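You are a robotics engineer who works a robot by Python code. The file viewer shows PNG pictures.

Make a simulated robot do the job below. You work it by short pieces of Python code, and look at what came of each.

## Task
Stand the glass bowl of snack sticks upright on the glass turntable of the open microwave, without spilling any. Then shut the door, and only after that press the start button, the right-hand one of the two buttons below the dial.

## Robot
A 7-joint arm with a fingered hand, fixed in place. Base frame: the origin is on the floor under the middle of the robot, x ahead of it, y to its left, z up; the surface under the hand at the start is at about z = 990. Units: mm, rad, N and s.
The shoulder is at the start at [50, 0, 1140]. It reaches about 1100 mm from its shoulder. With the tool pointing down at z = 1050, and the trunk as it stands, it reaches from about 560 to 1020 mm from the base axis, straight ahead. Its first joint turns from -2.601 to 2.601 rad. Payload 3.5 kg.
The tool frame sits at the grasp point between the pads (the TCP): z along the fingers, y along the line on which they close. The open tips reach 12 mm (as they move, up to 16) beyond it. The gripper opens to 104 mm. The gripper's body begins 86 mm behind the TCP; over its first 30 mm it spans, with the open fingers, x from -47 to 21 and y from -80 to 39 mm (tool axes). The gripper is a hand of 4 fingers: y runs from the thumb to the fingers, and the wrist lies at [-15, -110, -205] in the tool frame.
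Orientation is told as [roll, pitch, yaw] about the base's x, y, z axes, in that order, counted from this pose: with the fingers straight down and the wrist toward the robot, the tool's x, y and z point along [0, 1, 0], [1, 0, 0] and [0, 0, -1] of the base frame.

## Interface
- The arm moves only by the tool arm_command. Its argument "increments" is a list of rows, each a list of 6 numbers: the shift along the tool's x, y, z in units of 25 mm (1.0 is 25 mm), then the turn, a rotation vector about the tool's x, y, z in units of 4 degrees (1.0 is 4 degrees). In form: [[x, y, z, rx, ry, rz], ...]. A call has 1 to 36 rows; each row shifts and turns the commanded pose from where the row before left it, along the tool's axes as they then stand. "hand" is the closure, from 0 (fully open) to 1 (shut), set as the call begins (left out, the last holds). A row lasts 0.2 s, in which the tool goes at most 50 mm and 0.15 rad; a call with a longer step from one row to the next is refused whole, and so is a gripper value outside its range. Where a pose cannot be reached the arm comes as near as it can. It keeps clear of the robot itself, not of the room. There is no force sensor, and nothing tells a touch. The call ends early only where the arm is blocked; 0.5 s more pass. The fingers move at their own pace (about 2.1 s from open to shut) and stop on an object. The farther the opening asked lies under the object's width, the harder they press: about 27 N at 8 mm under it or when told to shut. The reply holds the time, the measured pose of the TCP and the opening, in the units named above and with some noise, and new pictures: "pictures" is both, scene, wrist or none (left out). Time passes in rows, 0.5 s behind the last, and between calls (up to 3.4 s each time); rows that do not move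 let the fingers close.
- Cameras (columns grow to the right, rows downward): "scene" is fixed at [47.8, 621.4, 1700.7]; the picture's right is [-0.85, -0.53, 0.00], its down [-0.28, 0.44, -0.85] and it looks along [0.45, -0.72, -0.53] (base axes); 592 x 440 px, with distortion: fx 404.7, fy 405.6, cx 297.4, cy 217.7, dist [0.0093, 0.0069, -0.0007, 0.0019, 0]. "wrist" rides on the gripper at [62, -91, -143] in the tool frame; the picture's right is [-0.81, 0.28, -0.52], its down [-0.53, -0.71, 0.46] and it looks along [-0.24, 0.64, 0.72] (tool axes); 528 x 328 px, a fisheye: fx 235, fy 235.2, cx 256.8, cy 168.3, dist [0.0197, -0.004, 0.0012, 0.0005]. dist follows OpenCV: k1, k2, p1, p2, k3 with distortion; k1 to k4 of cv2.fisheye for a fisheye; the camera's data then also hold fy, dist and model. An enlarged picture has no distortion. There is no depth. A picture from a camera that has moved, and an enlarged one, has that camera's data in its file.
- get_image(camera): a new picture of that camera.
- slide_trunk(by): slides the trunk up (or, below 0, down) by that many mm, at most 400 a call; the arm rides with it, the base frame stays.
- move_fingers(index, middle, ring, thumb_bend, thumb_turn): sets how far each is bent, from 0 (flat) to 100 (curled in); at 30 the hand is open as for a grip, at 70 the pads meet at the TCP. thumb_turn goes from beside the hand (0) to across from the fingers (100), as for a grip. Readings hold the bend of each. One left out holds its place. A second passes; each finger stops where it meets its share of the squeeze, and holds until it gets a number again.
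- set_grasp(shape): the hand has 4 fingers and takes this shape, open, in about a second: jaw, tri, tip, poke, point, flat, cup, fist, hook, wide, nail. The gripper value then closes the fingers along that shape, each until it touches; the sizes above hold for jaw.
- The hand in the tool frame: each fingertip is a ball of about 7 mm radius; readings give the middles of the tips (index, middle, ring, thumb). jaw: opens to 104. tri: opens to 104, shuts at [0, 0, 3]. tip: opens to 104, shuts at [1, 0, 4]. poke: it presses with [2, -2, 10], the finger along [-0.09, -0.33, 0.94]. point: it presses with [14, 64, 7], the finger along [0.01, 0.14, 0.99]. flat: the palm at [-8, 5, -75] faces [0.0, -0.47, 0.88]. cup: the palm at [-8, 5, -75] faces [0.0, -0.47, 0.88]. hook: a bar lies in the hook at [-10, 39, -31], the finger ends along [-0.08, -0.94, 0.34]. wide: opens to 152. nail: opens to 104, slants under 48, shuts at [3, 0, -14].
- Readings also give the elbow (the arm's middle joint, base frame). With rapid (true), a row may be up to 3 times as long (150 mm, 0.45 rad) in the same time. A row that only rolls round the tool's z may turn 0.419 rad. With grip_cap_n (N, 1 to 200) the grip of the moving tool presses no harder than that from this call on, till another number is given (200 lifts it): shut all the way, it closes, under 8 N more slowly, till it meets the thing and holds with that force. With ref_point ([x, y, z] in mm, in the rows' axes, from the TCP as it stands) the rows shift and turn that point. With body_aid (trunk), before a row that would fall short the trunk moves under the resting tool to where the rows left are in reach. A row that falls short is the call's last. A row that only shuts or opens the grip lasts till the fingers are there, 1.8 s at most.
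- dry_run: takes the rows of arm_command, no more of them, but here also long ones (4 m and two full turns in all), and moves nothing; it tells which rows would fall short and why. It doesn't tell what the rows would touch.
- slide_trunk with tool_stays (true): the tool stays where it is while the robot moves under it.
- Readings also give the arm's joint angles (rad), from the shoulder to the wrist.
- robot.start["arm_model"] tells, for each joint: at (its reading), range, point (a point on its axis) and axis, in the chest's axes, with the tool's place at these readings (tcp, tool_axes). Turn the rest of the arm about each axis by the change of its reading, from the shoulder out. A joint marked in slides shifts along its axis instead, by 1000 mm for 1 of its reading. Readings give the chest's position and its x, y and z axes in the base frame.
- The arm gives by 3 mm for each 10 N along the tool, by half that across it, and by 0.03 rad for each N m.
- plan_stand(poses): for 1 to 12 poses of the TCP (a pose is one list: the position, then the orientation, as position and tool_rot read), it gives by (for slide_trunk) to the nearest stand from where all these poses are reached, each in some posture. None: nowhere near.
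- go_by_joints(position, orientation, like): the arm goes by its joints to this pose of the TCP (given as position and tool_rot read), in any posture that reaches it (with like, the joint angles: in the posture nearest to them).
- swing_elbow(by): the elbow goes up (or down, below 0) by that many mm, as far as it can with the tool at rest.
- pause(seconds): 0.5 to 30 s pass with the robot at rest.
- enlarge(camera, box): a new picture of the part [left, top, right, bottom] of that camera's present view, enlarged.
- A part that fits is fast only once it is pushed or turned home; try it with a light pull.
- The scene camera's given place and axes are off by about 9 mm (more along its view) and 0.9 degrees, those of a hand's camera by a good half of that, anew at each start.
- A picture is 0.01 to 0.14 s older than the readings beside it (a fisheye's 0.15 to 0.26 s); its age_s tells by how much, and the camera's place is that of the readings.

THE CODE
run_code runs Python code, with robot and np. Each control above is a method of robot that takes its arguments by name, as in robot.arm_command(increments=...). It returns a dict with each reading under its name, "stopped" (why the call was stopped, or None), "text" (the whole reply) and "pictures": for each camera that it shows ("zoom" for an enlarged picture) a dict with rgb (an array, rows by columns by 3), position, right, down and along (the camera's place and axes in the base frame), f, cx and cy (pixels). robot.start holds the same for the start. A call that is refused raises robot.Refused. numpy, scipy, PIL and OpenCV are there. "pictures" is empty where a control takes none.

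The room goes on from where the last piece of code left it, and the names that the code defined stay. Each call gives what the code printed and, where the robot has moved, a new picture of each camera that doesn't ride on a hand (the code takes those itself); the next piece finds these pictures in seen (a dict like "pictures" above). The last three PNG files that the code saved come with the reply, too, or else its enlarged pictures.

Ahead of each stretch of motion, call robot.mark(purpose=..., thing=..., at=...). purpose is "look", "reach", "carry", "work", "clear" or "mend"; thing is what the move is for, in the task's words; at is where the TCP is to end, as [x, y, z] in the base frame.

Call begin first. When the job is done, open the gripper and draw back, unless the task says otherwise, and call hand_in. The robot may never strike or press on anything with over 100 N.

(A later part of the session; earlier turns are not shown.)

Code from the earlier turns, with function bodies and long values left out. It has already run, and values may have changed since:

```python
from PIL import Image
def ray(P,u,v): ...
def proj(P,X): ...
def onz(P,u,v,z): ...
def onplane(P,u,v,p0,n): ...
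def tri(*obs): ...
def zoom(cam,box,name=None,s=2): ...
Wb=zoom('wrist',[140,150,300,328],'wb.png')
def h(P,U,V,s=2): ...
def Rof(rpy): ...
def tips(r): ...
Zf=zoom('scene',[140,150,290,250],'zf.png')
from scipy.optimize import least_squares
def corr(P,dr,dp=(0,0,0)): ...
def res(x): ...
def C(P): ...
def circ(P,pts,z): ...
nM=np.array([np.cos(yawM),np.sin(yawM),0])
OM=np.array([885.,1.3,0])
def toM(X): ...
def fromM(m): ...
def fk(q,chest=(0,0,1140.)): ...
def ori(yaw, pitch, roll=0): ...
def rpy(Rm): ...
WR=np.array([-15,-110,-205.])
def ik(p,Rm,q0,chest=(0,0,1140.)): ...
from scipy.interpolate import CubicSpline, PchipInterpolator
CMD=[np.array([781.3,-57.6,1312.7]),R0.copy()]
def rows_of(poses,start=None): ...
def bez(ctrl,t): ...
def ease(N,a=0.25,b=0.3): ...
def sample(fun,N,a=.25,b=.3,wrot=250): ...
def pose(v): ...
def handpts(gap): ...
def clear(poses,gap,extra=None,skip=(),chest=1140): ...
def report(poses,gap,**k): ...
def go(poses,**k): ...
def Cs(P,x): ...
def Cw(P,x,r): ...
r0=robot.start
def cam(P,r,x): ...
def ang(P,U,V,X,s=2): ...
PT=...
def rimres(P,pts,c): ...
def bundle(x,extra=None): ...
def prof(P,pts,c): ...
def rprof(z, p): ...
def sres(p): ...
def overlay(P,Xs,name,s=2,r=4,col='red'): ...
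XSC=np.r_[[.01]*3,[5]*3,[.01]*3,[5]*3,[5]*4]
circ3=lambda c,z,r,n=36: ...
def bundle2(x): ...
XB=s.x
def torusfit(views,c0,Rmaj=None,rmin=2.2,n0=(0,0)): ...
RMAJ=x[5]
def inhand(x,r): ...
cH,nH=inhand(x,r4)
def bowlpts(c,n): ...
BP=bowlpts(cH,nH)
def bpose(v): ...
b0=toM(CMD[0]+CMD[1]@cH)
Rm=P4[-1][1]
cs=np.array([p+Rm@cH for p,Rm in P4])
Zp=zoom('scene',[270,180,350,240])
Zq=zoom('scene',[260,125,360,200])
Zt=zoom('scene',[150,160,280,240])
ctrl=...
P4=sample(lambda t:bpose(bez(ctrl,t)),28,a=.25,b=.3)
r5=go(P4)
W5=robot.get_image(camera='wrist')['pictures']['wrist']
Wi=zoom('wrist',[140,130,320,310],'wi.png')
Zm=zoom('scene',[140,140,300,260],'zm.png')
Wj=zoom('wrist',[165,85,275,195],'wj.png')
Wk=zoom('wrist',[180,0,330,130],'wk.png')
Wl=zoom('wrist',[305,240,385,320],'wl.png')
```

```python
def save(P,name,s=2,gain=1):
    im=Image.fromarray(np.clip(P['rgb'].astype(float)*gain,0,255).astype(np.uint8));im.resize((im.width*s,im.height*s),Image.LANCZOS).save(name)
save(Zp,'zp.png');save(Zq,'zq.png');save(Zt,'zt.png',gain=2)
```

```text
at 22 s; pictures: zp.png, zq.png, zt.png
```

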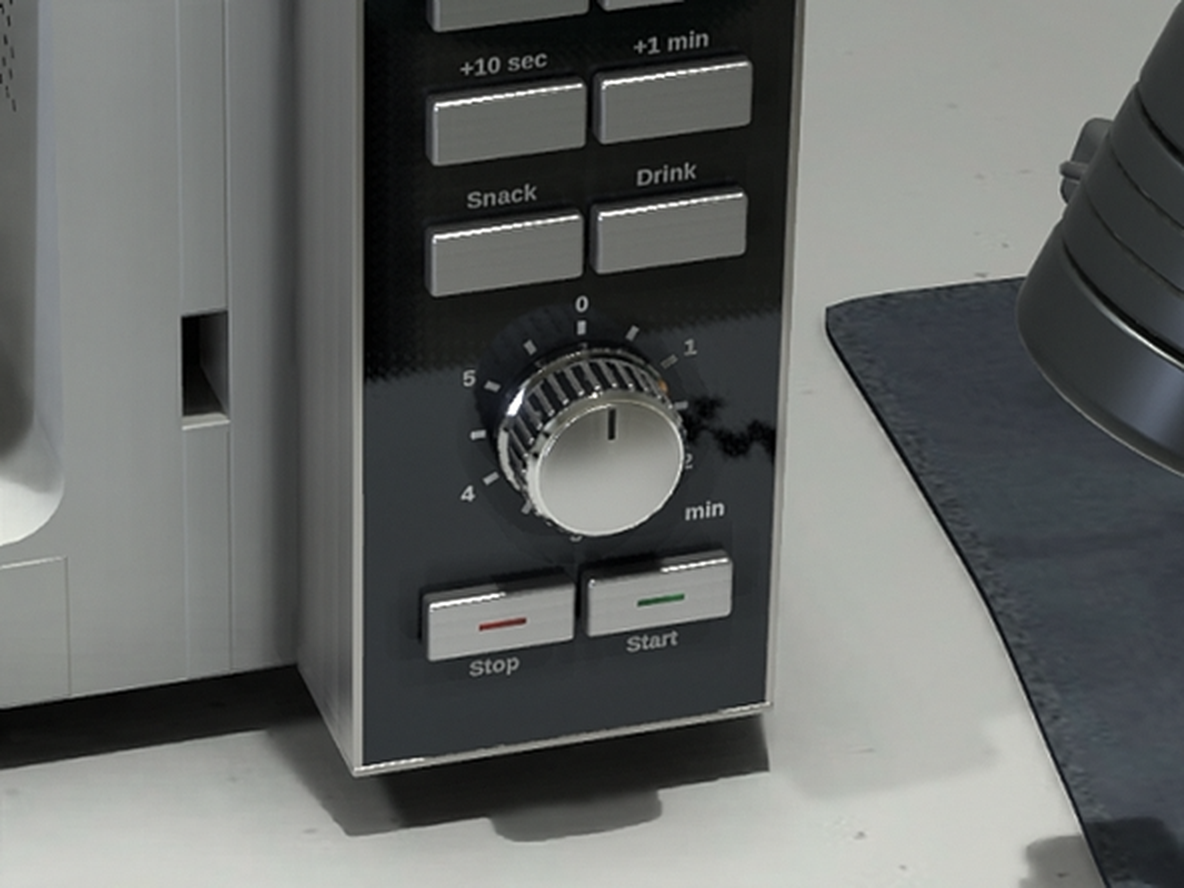

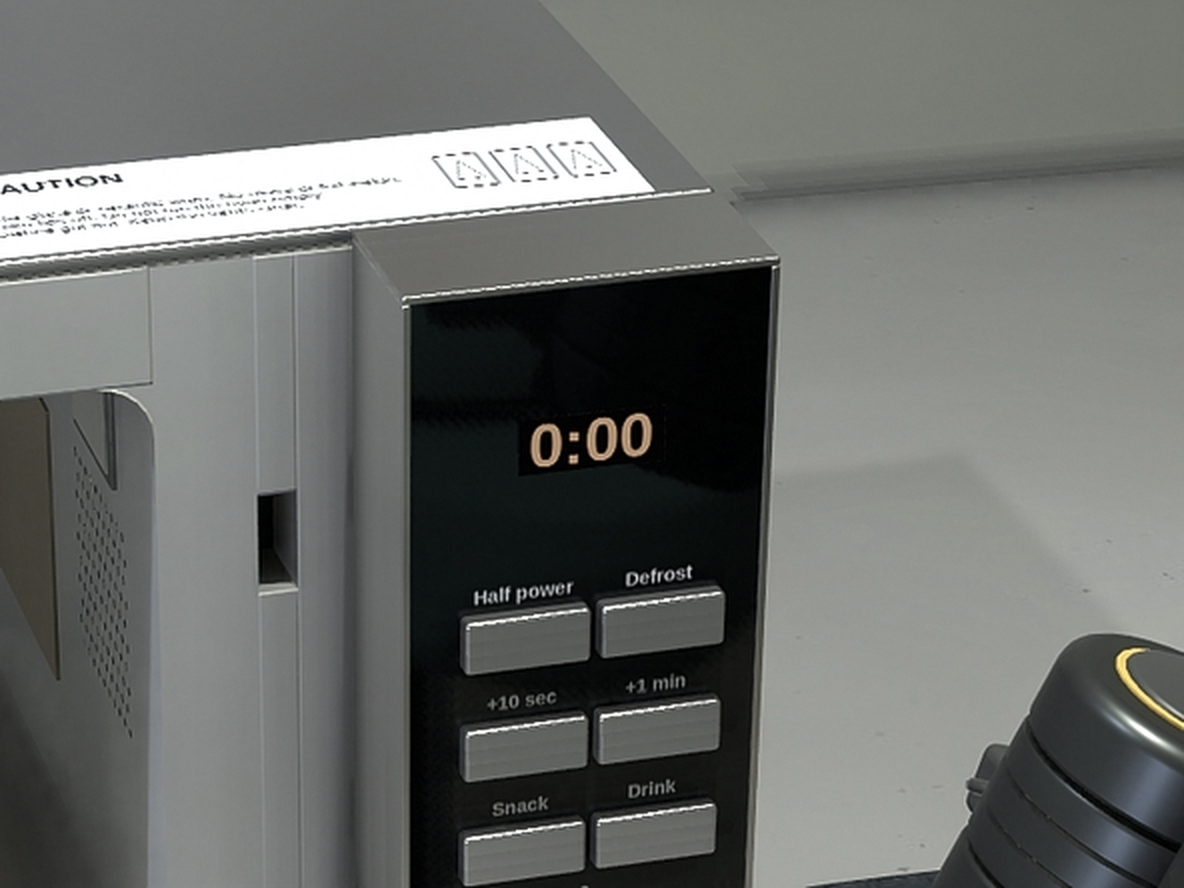

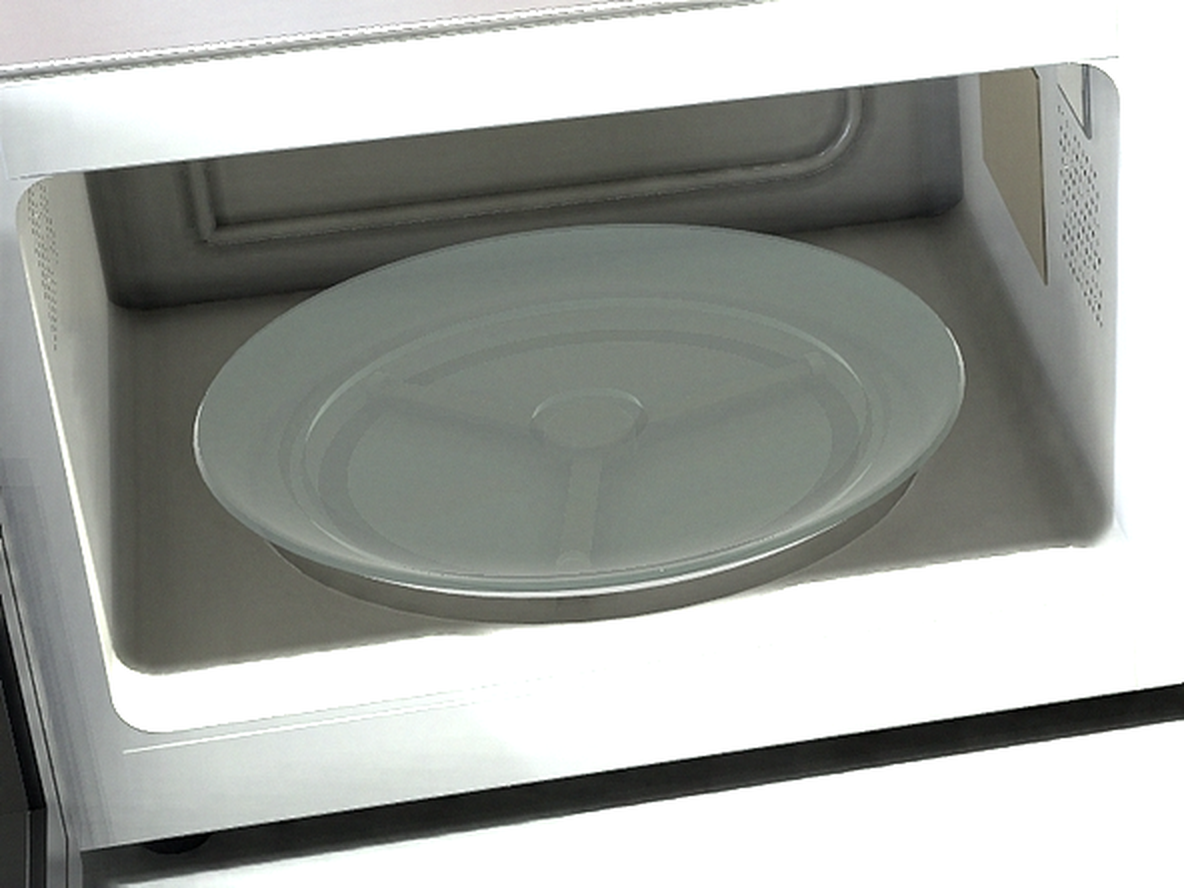

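```python
PT['seam'].append((Wk,r5,264,180,2));PT['seam2'].append((Wk,r5,360,12,2))
PT['seamBL']=[(Zf,None,186,712,2),(Wi,r5,24,63,2)]
PT['seamBR']=[(Zp,None,67,558,2),(Wl,r5,66,161,2)]
PT['start']=[(Zp,None,661,600,2),(Wl,r5,594,665,2)]
PT['stop']=[(Zp,None,503,624,2),(Wl,r5,466,588,2)]
PT['pBL']=[(Zp,None,355,775,2),(Wl,r5,197,603,2)]
PT['pBR']=[(Zp,None,772,708,2),(Wl,r5,541,798,2)]
PT['four']=[(Zp,None,468,494,2),(Wl,r5,559,453,2)]
PT['slot']=[(Zp,None,181,316,2),(Wl,r5,373,45,2)]
PT['backc']=[(Zt,None,207,238,2),(Wj,r5,420,234,2)]
s=least_squares(bundle2,XB,x_scale=XSC);XB=s.x
print(np.degrees(XB[:3]).round(2).tolist(),XB[3:6],np.degrees(XB[6:9]).round(2).tolist(),XB[9:12],'bowl',XB[12:],'cost',s.cost)
PX={}
for k,ob in PT.items():
    X,e=tri(*[h(cam(P,r,XB),U,V,s_) for P,r,U,V,s_ in ob]);PX[k]=X
    if not k.startswith('st') or k in('start','stop'):print(k,X,toM(X),e)
ttS=[(193,440),(210,385),(290,308),(400,258),(520,230),(630,223),(760,235),(870,270),(945,325),(965,380),(940,445),(860,512),(740,562),(600,588),(470,590),(340,566),(240,520)]
ttW=[(192,400),(205,348),(240,324),(290,316),(370,324),(470,361),(600,428),(720,505),(830,590),(205,465),(260,570),(340,680),(420,765),(480,820)]
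ttW0=[(648,211),(590,280),(556,360),(545,450),(555,540),(590,640),(700,775),(780,820),(850,833),(912,823)]
x,f=torusfit([(Cs(Zt,XB),ttS,1),(Cw(Wj,XB,r5),ttW,1),(Cw(Wb,XB,r0),ttW0,1)],[893,-221,1065],135,rmin=1.5)
def tfit(c):
    return np.r_[rimres(Cs(Zt,XB),ttS,c),rimres(Cw(Wj,XB,r5),ttW[:9],c)*.5,rimres(Cw(Wb,XB,r0),ttW0,c)]
s=least_squares(tfit,[893,-221,1065,137]);print('tt',s.x,toM(s.x[:3]),s.fun);TT=s.x
print('torus',x,toM(x[:3]),np.degrees(x[3:5]),f)
# inner features on the turntable axis: height where their centre lies on the axis
for z in(1048,1052,1056,1060):
    print(z,'hub',toM(onz(*h(Cs(Zt,XB),587,418),z)),'ring',(lambda c:(toM(np.r_[c[0][:2],z]),c[0][2]))(circ(Cs(Zt,XB),[(305,445),(325,400),(370,366),(600,306),(810,340),(855,375),(870,420),(855,470),(330,520)],z)))
print('ring hl',[toM(onz(*h(Cw(Wj,XB,r5),*p),z)) for z in(1052,1056,1060) for p in[(342,481),(410,467)]])
print('ceiling',[toM(onplane(*h(Cw(Wk,XB,r5),*p),OM,nM)) for p in[(400,300),(700,574),(1050,895)]])
x,f=torusfit([(Cs(Zm,XB),[(421,540),(432,503),(465,472),(486,462),(700,441),(740,464),(762,505),(440,575),(480,597)],1),(Cw(Wi,XB,r5),[(538,125),(547,88),(580,72),(630,80),(690,104),(760,148),(556,185),(600,250),(680,340),(760,405)],1)],fromM([-75,-160,1138]),RMAJ);print(toM(x[:3]),np.degrees(x[3:5]),f,inhand(x,r5))
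```

```text
[0.1, 0.35, -0.19] [ 5.9 -3.5 -2.1] [0.74, 0.09, 0.02] [ 1.6  4.1 -6.2] bowl [ 289.3 -465.4 1048.6   61. ] cost 37.382426594415115
tfl [ 912.    28.  1272.8] [   2.2   37.9 1272.8] [0.3, 0.3]
tbl [1146.7 -184.8 1273.1] [ 319.    36.9 1273.1] [0.4, 0.4]
dho [ 920.7   52.7 1273.6] [  -7.9   62.1 1273.6] [0.3, 0.3]
dhi [ 898.4   28.  1272.7] [  -7.9   28.8 1272.7] [0.3, 0.3]
seam [ 885.1    2.3 1241. ] [  -0.6    0.8 1241. ] [0.2, 0.2, 0.4]
seam2 [ 886.8    2.3 1269.5] [   0.7    1.9 1269.5] [0.8, 0.3, 0.6]
mat1 [ 360.9 -780.8  990.9] [ 133.8 -931.9  990.9] [0.7, 0.7]
mat2 [ 153.3 -550.   989. ] [-174.8 -899.3  989. ] [0.2, 0.2]
seamBL [ 885.8    4.4 1043.1] [  -1.5    2.9 1043.1] [0.7, 0.7]
seamBR [ 670.4 -243.  1039.7] [   4.  -325.2 1039.7] [0.5, 0.5]
start [ 558.5 -296.2 1038.3] [ -43.6 -439.5 1038.3] [0.0, 0.0]
stop [ 581.1 -270.5 1038.6] [ -44.  -405.4 1038.6] [0.1, 0.1]
pBL [ 604.4 -250.8 1004.6] [ -39.9 -375.1 1004.6] [0.3, 0.3]
pBR [ 543.7 -319.  1004.2] [ -39.3 -466.4 1004.2] [0.0, 0.0]
four [ 588.4 -268.3 1068.4] [ -40.  -398.8 1068.4] [0.0, 0.0]
slot [ 652.9 -261.1 1093.7] [   3.1 -350.3 1093.7] [0.1, 0.1]
backc [1076.4 -218.6 1079.2] [ 289.4  -35.4 1079.2] [0.2, 0.2]
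tt [ 890.7 -219.4 1068.1  135. ] [ 151.9 -160.2 1068.1] [-0.2 -1.   0.1  1.1  1.5 -0.4 -2.4 -3.2 -1.4 -0.1  0.8  1.9  2.6  2.1
  1.3 -0.3  0.2  0.1  0.2  0.3  0.7  2.3  2.4  2.4  1.9  0.  -2.4 -2.4
 -1.3 -0.9 -0.8 -0.7 -0.8  0.1  0.7  0.8]
torus [ 893.  -222.4 1065.6    0.    -0. ] [ 155.6 -160.9 1065.6] [ 0.6 -0.3] [-0.9 -2.1 -1.3 -0.5  0.  -0.4 -1.1 -1.9 -1.8 -1.8 -1.8 -1.1 -0.4 -0.2
 -0.  -0.5  0.1 -0.1  0.1 -0.2 -0.1  1.   0.9  1.   1.1  0.6  0.   0.1
  0.6  0.4  0.1 -2.  -1.2  0.1  0.5  0.5  0.3 -0.3  0.2  0.6  0.5]
1048 hub [ 167.9 -160.6 1048. ] ring (array([ 156.8, -159.9, 1048. ]), np.float64(101.23278780511335))
1052 hub [ 160.5 -160.3 1052. ] ring (array([ 149.5, -159.5, 1052. ]), np.float64(100.6103827153669))
1056 hub [ 153.1 -159.9 1056. ] ring (array([ 142.2, -159.1, 1056. ]), np.float64(99.98797762665613))
1060 hub [ 145.8 -159.5 1060. ] ring (array([ 134.9, -158.7, 1060. ]), np.float64(99.36557253789665))
ring hl [array([ 166.1,  -60. , 1052. ]), array([ 202.8,  -69.3, 1052. ]), array([ 154.4,  -60.5, 1056. ]), array([ 190.1,  -69.5, 1056. ]), array([ 142.7,  -61. , 1060. ]), array([ 177.4,  -69.8, 1060. ])]
ceiling [array([  -0. ,  -27. , 1241.3]), array([  -0. ,  -97.2, 1240.9]), array([  -0. , -194.2, 1240. ])]
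[ -74.7 -158.7 1139.4] [-1.2  0.6] [ 0.6  0.5  0.3 -0.5  0.4  0.1  0.8  0.3 -0.2 -0.2 -0.   0.2 -0.1  0.1
 -0.4  0.1 -0.   0.3 -0. ] (array([-13.6,  55.1,  14. ]), array([-0. ,  0.5, -0.9]))
at 22 s; pictures: none, as the robot has not moved
```

```python
cH,nH=inhand(x,r5)
BP=bowlpts(cH,nH)
b0=toM(CMD[0]+CMD[1]@cH);print(b0)
kn=np.array([[b0[0],b0[2]],[0,1138],[55,1136],[100,1130],[135,1122],[148,1116.5],[150,1112.5]])
tk=np.r_[0,np.cumsum(np.linalg.norm(np.diff(kn,axis=0),axis=1)*np.array([1,1,1,1.2,1.8,3]))];sp=PchipInterpolator(tk/tk[-1],kn)
def f5(t):
    n,z=sp(t);return bpose([n,b0[1]+(-160-b0[1])*t,z,-42,31,-2])
P5=[f5(t) for t in ease(17,.25,.5)]
print([tuple(toM(p+Rm@cH)[[0,2]].round(0)) for p,Rm in P5])
# clearance of the hand's back to the ceiling edge
top=np.array([[-15,42,-92],[-15,10,-125],[-15,-25,-160],[-15,-40,-178]]);top=np.concatenate([np.linspace(top[i],top[i+1],10) for i in range(3)])
print([round(1240-max([0]+[m[2] for m in toM(p+top@Rm.T) if m[0]>-8])) for p,Rm in P5])
report(P5,2,extra=BP)
```

```text
[ -75.1 -159.5 1139.9]
[(np.float64(-71.0), np.float64(1140.0)), (np.float64(-60.0), np.float64(1140.0)), (np.float64(-44.0), np.float64(1139.0)), (np.float64(-24.0), np.float64(1139.0)), (np.float64(-3.0), np.float64(1138.0)), (np.float64(18.0), np.float64(1137.0)), (np.float64(39.0), np.float64(1137.0)), (np.float64(59.0), np.float64(1136.0)), (np.float64(81.0), np.float64(1133.0)), (np.float64(100.0), np.float64(1130.0)), (np.float64(117.0), np.float64(1127.0)), (np.float64(131.0), np.float64(1123.0)), (np.float64(141.0), np.float64(1120.0)), (np.float64(147.0), np.float64(1117.0)), (np.float64(149.0), np.float64(1115.0)), (np.float64(150.0), np.float64(1113.0)), (np.float64(150.0), np.float64(1112.0))]
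[1240, 1240, 1240, 1240, 1240, 1240, 1240, 20, 18, 15, 15, 14, 15, 16, 19, 20, 21]
n 17 max step 21.3 max turn 0.0
boom 509 658
{'top': (13, 9, 22), 'floor': (10, 16, 83), 'left': (82, 16, 33), 'right': (104, 4, 42), 'back': (99, 15, 46), 'panel': (147, 15, 111), 'dial': (183, 16, 110), 'door': (74, 7, 33), 'hooks': (97, 0, 33), 'handle': (131, 0, 33), 'table': (62, 16, 83)}
every row is in reach
fingertips at the last pose, as now bent (base frame): [[868.0, -174.0, 1095.0], [856.0, -184.0, 1094.0], [845.0, -197.0, 1101.0], [856.0, -169.0, 1091.0]]
at 22 s; pictures: scene
```

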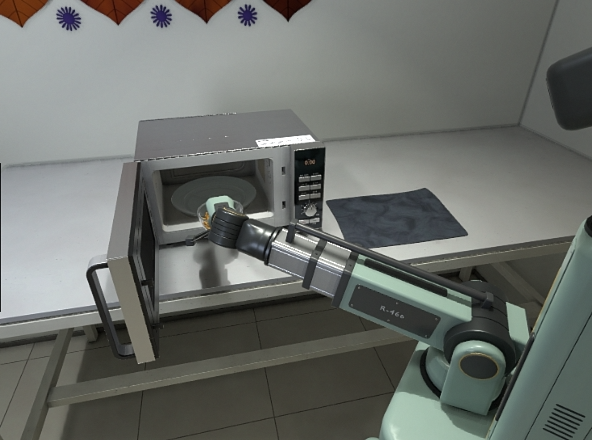

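```python
robot.mark(purpose='carry',thing='glass bowl of snack sticks onto the turntable',at=P5[-1][0].tolist())
r6=go(P5)
Wm=zoom('wrist',[140,130,320,310],'wm.png')
Zn=zoom('scene',[160,140,280,230],'zn.png')
W6=robot.get_image(camera='wrist')['pictures']['wrist'];save(W6,'w6.png')
```

```text
time_s: 25.1
position: [857.0, -171.4, 1099.1]
tool_rot: [-0.042, -0.548, -0.71]
finger_gap: 0.0
shape: jaw
bend: [69.0, 71.0, 71.0, 69.0, 100.0]
fingertips: [[4.6, 6.8, 3.7], [-10.3, 4.1, 4.2], [-27.1, 6.8, -1.3], [3.5, -6.4, 2.1]]
joint angles: [0.07, 1.688, 0.12, 0.136, -0.909, -0.827, 0.965]
elbow: [603.5, -41.7, 1204.9]
joints allow a turn about the tool's z of: [2.269, -3.491]
trunk travel left (down, up): [-625.0, 85.0]
chest position: [-0.6, 0.8, 1140.0]
chest axes: [[1.0, 0.0001, 0.0008], [-0.0001, 1.0, -0.0006], [-0.0008, 0.0006, 1.0]]
stopped None err [-0.7  0.5  3.5] [-0.3 -0.3  0.1]
at 25 s; pictures: scene, wm.png, zn.png, w6.png
```

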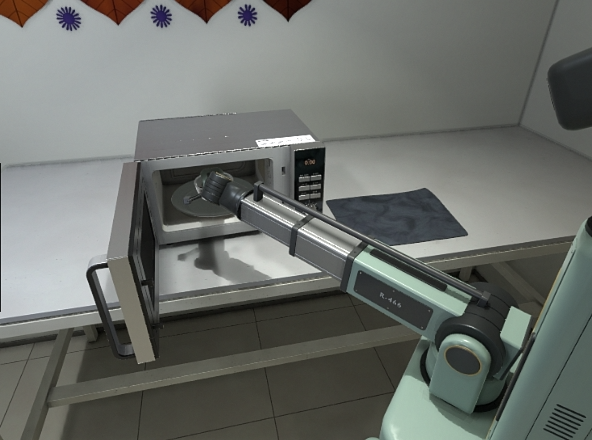

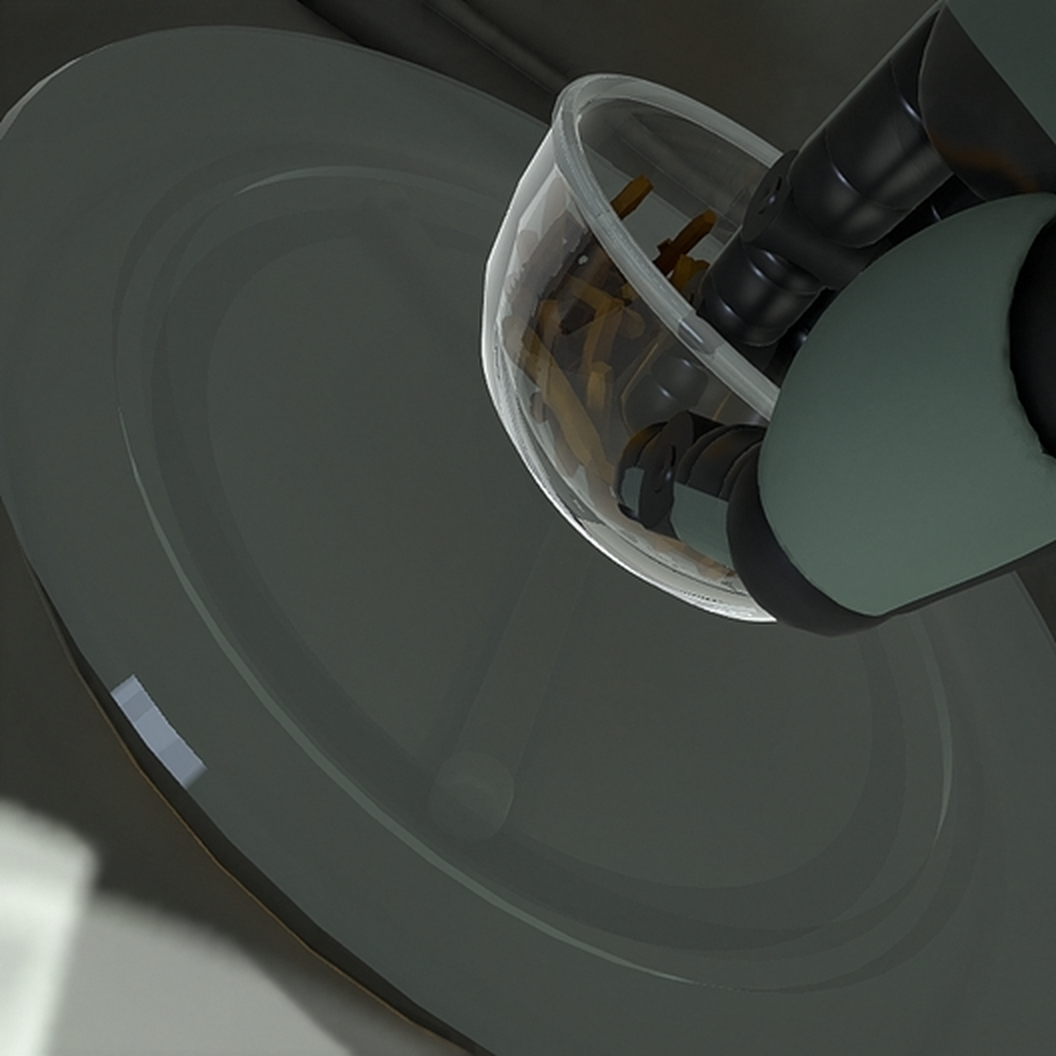

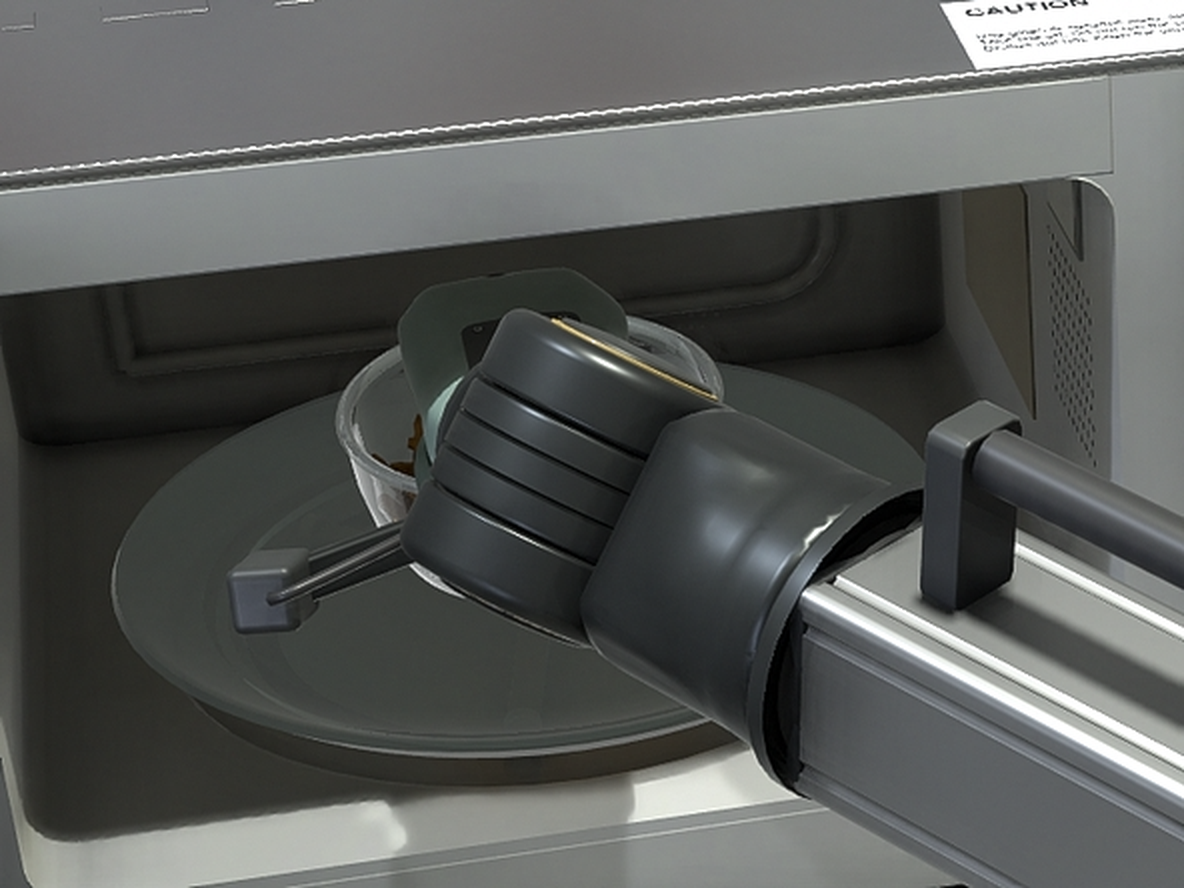

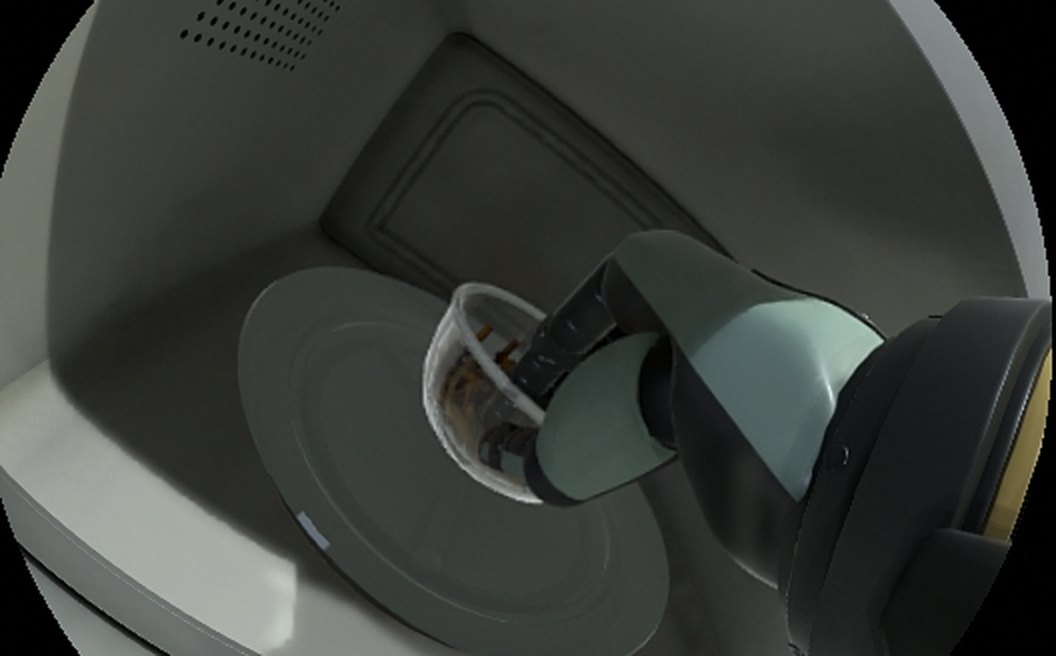

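```python
x6,f=torusfit([(Cs(Zn,XB),[(335,425),(345,385),(375,358),(398,346),(640,317),(690,338),(718,370),(724,395),(345,452),(375,480),(410,494)],1),(Cw(Wm,XB,r6),[(552,115),(562,88),(595,73),(640,80),(700,105),(775,148),(562,175),(600,240),(680,335),(760,408)],1)],fromM([150,-160,1115]),RMAJ)
print(toM(x6[:3]),np.degrees(x6[3:5]),f)
B6=bowlpts(x6[:3],np.array([0,0,1.]));B6=np.r_[B6,np.c_[circ3(x6,x6[2],58.5,90),np.full(90,2.5)]]
m0=toM(CMD[0]);print(m0)
kn=np.array([[0,0,31,-2],[1,13,38,-1.5],[-8,23,44,-1],[-50,27,45,0],[-110,32,44,0],[-185,55,40,0]],float)
tk=np.r_[0,np.cumsum(np.linalg.norm(np.diff(kn[:,:3],axis=0)*[1,1,3],axis=1))];sp=PchipInterpolator(tk/tk[-1],kn)
def f6(t):
    a,b,th,ro=sp(t);return fromM(m0+[a,0,b]),ori(-42,th,ro)
P6=[f6(t) for t in ease(13,.35,.3)]
H=handpts(57);H[[0,8,16],3]=7.5
for p,Rm in [tuple(CMD)]+P6:
    X=p+H[:,:3]@Rm.T;D=np.linalg.norm(X[:,None]-B6[None,:,:3],axis=2)-H[:,3:]-B6[None,:,3]
    print(toM(p),'bowl',round(D.min()),'ceil',round(1240-max([0]+[m[2] for m in toM(p+top@Rm.T) if m[0]>-8])),'low',round((X[:,2]-H[:,3]).min()))
report(P6,57)
```

```text
[ 145.3 -162.7 1119.1] [-2.6 -0.4] [ 0.2  1.2  0.8  0.3  0.4  0.6  0.8  1.8  0.2  0.9  1.   0.   0.6  0.5
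 -0.2 -0.9 -1.  -0.  -0.3 -0.4 -0.3]
[  95.6 -147.  1095.6]
[  95.6 -147.  1095.6] bowl 17 ceil 21 low 1067
[  96.  -147.  1097.8] bowl 18 ceil 21 low 1068
[  96.5 -147.  1103.9] bowl 19 ceil 22 low 1073
[  94.9 -147.  1112.8] bowl 16 ceil 23 low 1079
[  82.7 -147.  1119.6] bowl 19 ceil 24 low 1085
[  58.8 -147.  1121.7] bowl 15 ceil 23 low 1086
[  34.7 -147.  1123.5] bowl 26 ceil 22 low 1088
[  11.7 -147.  1125.1] bowl 45 ceil 1240 low 1090
[ -11.1 -147.  1127.2] bowl 66 ceil 1240 low 1092
[ -33.3 -147.  1131. ] bowl 87 ceil 1240 low 1096
[ -54.9 -147.  1137.1] bowl 109 ceil 1240 low 1103
[ -73.1 -147.  1143.7] bowl 128 ceil 1240 low 1110
[ -85.2 -147.  1148.8] bowl 141 ceil 1240 low 1115
[ -89.4 -147.  1150.6] bowl 145 ceil 1240 low 1117
n 13 max step 24.1 max turn 0.091
boom 516 656
{'top': (18, 5, 13), 'floor': (23, 0, 24), 'left': (83, 0, 33), 'right': (128, 0, 31), 'back': (174, 0, 16), 'panel': (148, 0, 47), 'dial': (183, 0, 46), 'door': (74, 0, 33), 'hooks': (112, 12, 32), 'handle': (146, 12, 33), 'table': (75, 0, 24)}
every row is in reach
fingertips at the last pose, as now bent (base frame): [[730.0, -51.0, 1152.0], [718.0, -60.0, 1150.0], [706.0, -72.0, 1156.0], [720.0, -45.0, 1145.0]]
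at 25 s; pictures: scene
```

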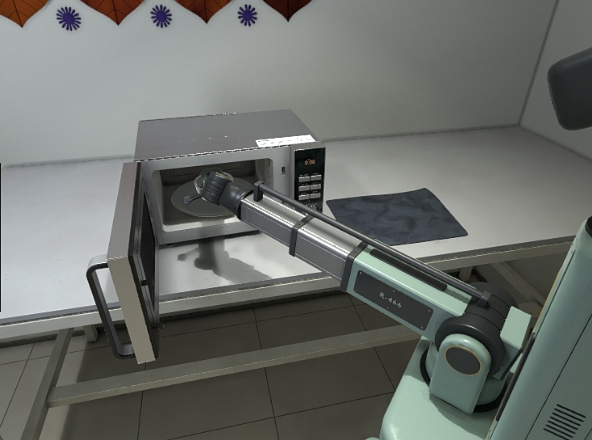

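```python
robot.mark(purpose='clear',thing='glass bowl of snack sticks',at=P6[-1][0].tolist())
r7=robot.arm_command(increments=[[0]*6],hand=0.45);print(r7['text'])
Wn=zoom('wrist',[140,130,320,310],'wn.png')
```

```text
time_s: 27.1
position: [858.6, -172.9, 1095.3]
tool_rot: [-0.039, -0.54, -0.711]
finger_gap: 57.6
shape: jaw
bend: [48.0, 48.0, 48.0, 48.0, 100.0]
fingertips: [[6.5, 35.4, 3.3], [-11.0, 36.1, 3.5], [-27.9, 36.4, 0.0], [0.6, -36.3, 3.4]]
joint angles: [0.073, 1.686, 0.12, 0.138, -0.901, -0.827, 0.962]
elbow: [603.3, -38.8, 1207.4]
joints allow a turn about the tool's z of: [2.269, -3.491]
trunk travel left (down, up): [-625.0, 85.0]
chest position: [-0.2, 0.2, 1140.2]
chest axes: [[1.0, 0.0, 0.0002], [0.0, 1.0, -0.0003], [-0.0002, 0.0003, 1.0]]
at 27 s; pictures: scene, wn.png
```

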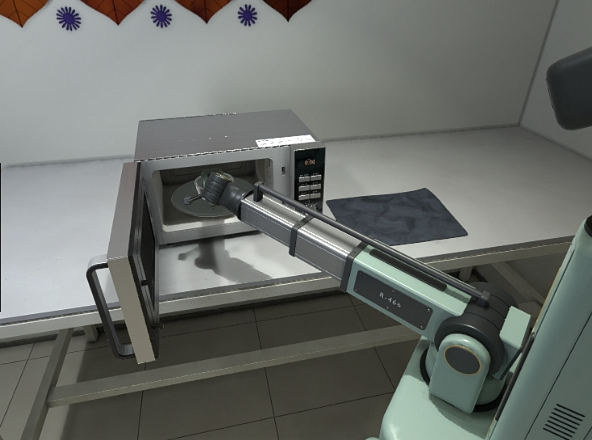

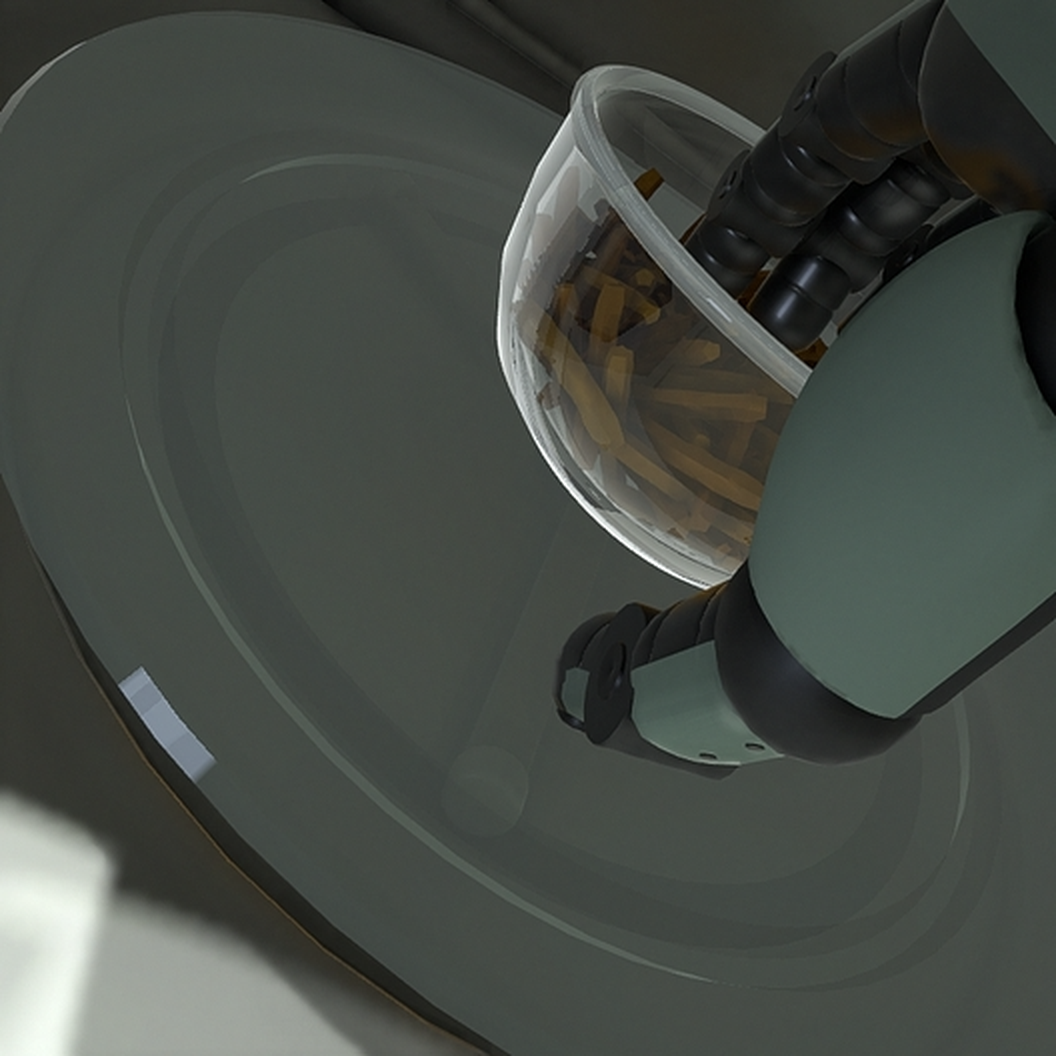

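```python
r8=go(P6)
Wo=zoom('wrist',[150,110,310,250],'wo.png')
Zo=zoom('scene',[160,150,280,240]);save(Zo,'zo.png',gain=1.4)
```

```text
time_s: 30.2
position: [720.3, -49.0, 1150.5]
tool_rot: [-0.005, -0.701, -0.729]
finger_gap: 57.4
shape: jaw
bend: [48.0, 48.0, 48.0, 48.0, 100.0]
fingertips: [[6.5, 35.4, 3.3], [-11.0, 36.1, 3.5], [-28.6, 36.3, 0.3], [0.6, -36.3, 3.4]]
joint angles: [-0.168, 1.759, 0.051, 0.066, -1.159, -0.984, 1.175]
elbow: [455.7, 71.6, 1219.1]
joints allow a turn about the tool's z of: [2.094, -3.665]
trunk travel left (down, up): [-625.0, 85.0]
chest position: [-0.5, 0.5, 1140.2]
chest axes: [[1.0, 0.0, 0.0004], [0.0, 1.0, -0.0005], [-0.0004, 0.0005, 1.0]]
stopped None err [ 0.1 -0.9 -0.1] [-0.3  0.   0. ]
at 30 s; pictures: scene, wo.png, zo.png
```

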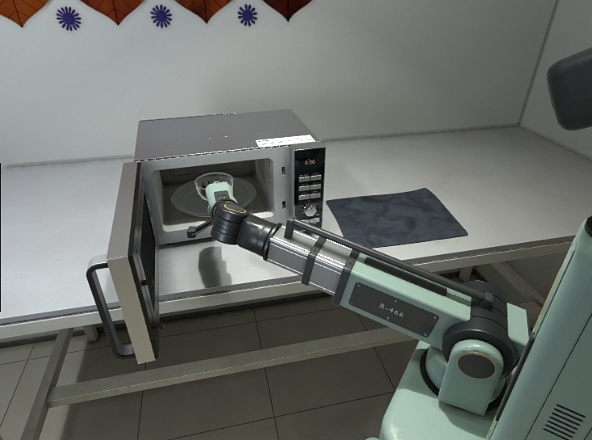

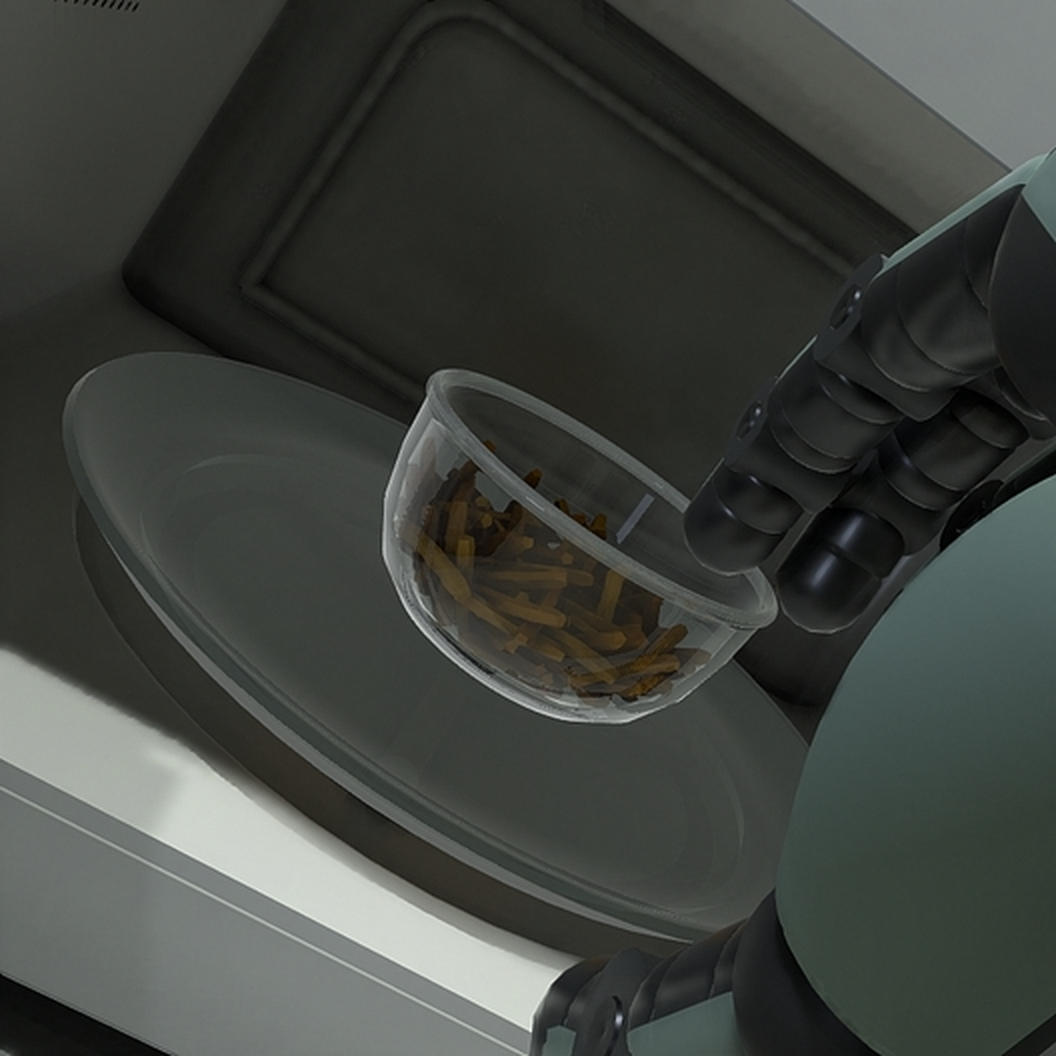

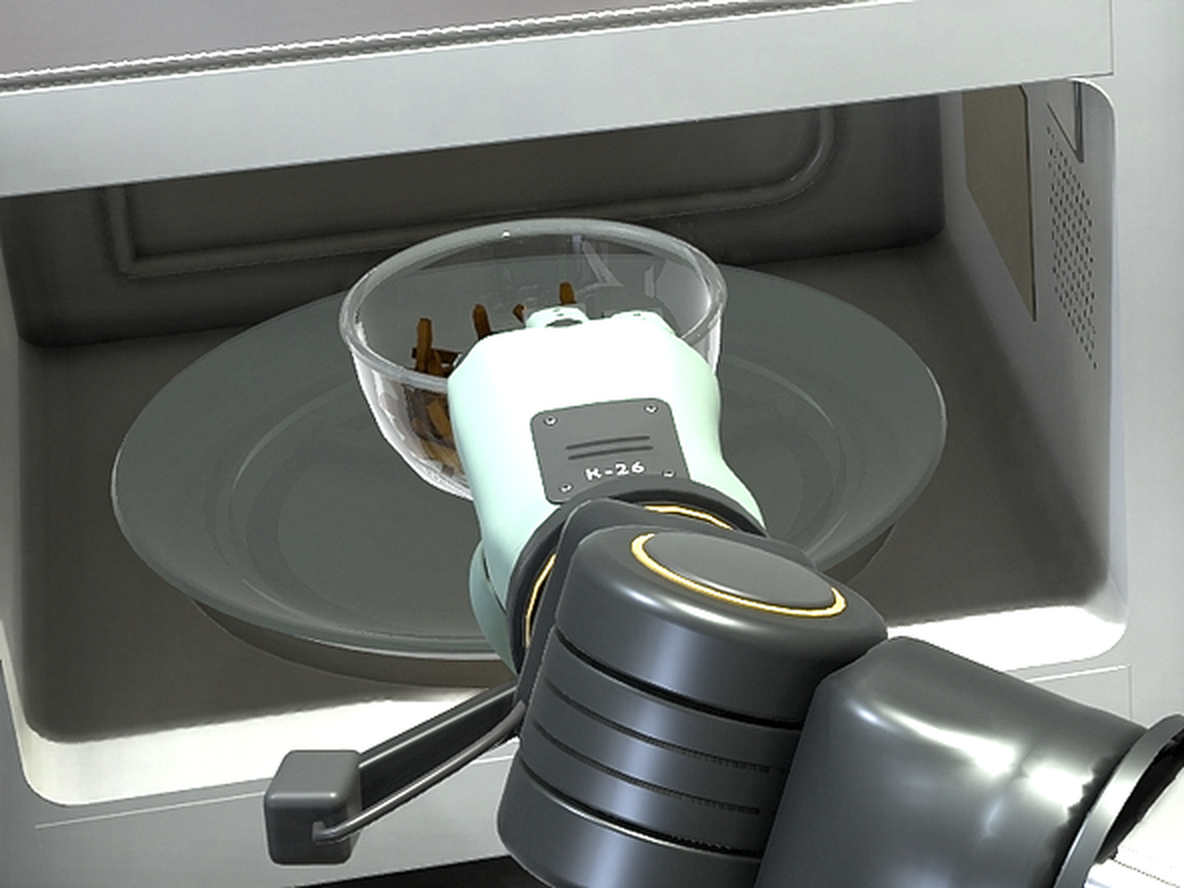

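```python
robot.mark(purpose='reach',thing='microwave door',at=fromM([-290,95,1245]).tolist())
r9=robot.set_grasp(shape='poke');print(r9['text'])
W9=robot.get_image(camera='wrist')['pictures']['wrist'];save(W9,'w9.png')
Wp=zoom('wrist',[200,100,380,280],'wp.png')
Zr=zoom('scene',[70,140,230,370],'zr.png')
```

```text
time_s: 31.8
position: [720.3, -49.1, 1150.4]
tool_rot: [-0.005, -0.701, -0.727]
finger_gap: 0.0
shape: poke
bend: [67.0, 92.0, 93.0, 100.0, 95.0]
fingertips: [[0.7, 6.4, 5.7], [-8.4, -2.9, -44.6], [-25.7, -7.0, -51.9], [10.3, 0.8, -37.6]]
joint angles: [-0.168, 1.759, 0.051, 0.066, -1.159, -0.984, 1.175]
elbow: [455.7, 71.6, 1219.1]
trunk travel left (down, up): [-625.0, 85.0]
chest position: [-0.5, 0.5, 1140.2]
chest axes: [[1.0, 0.0, 0.0004], [0.0, 1.0, -0.0005], [-0.0004, 0.0005, 1.0]]
at 32 s; pictures: scene, w9.png, wp.png, zr.png
```

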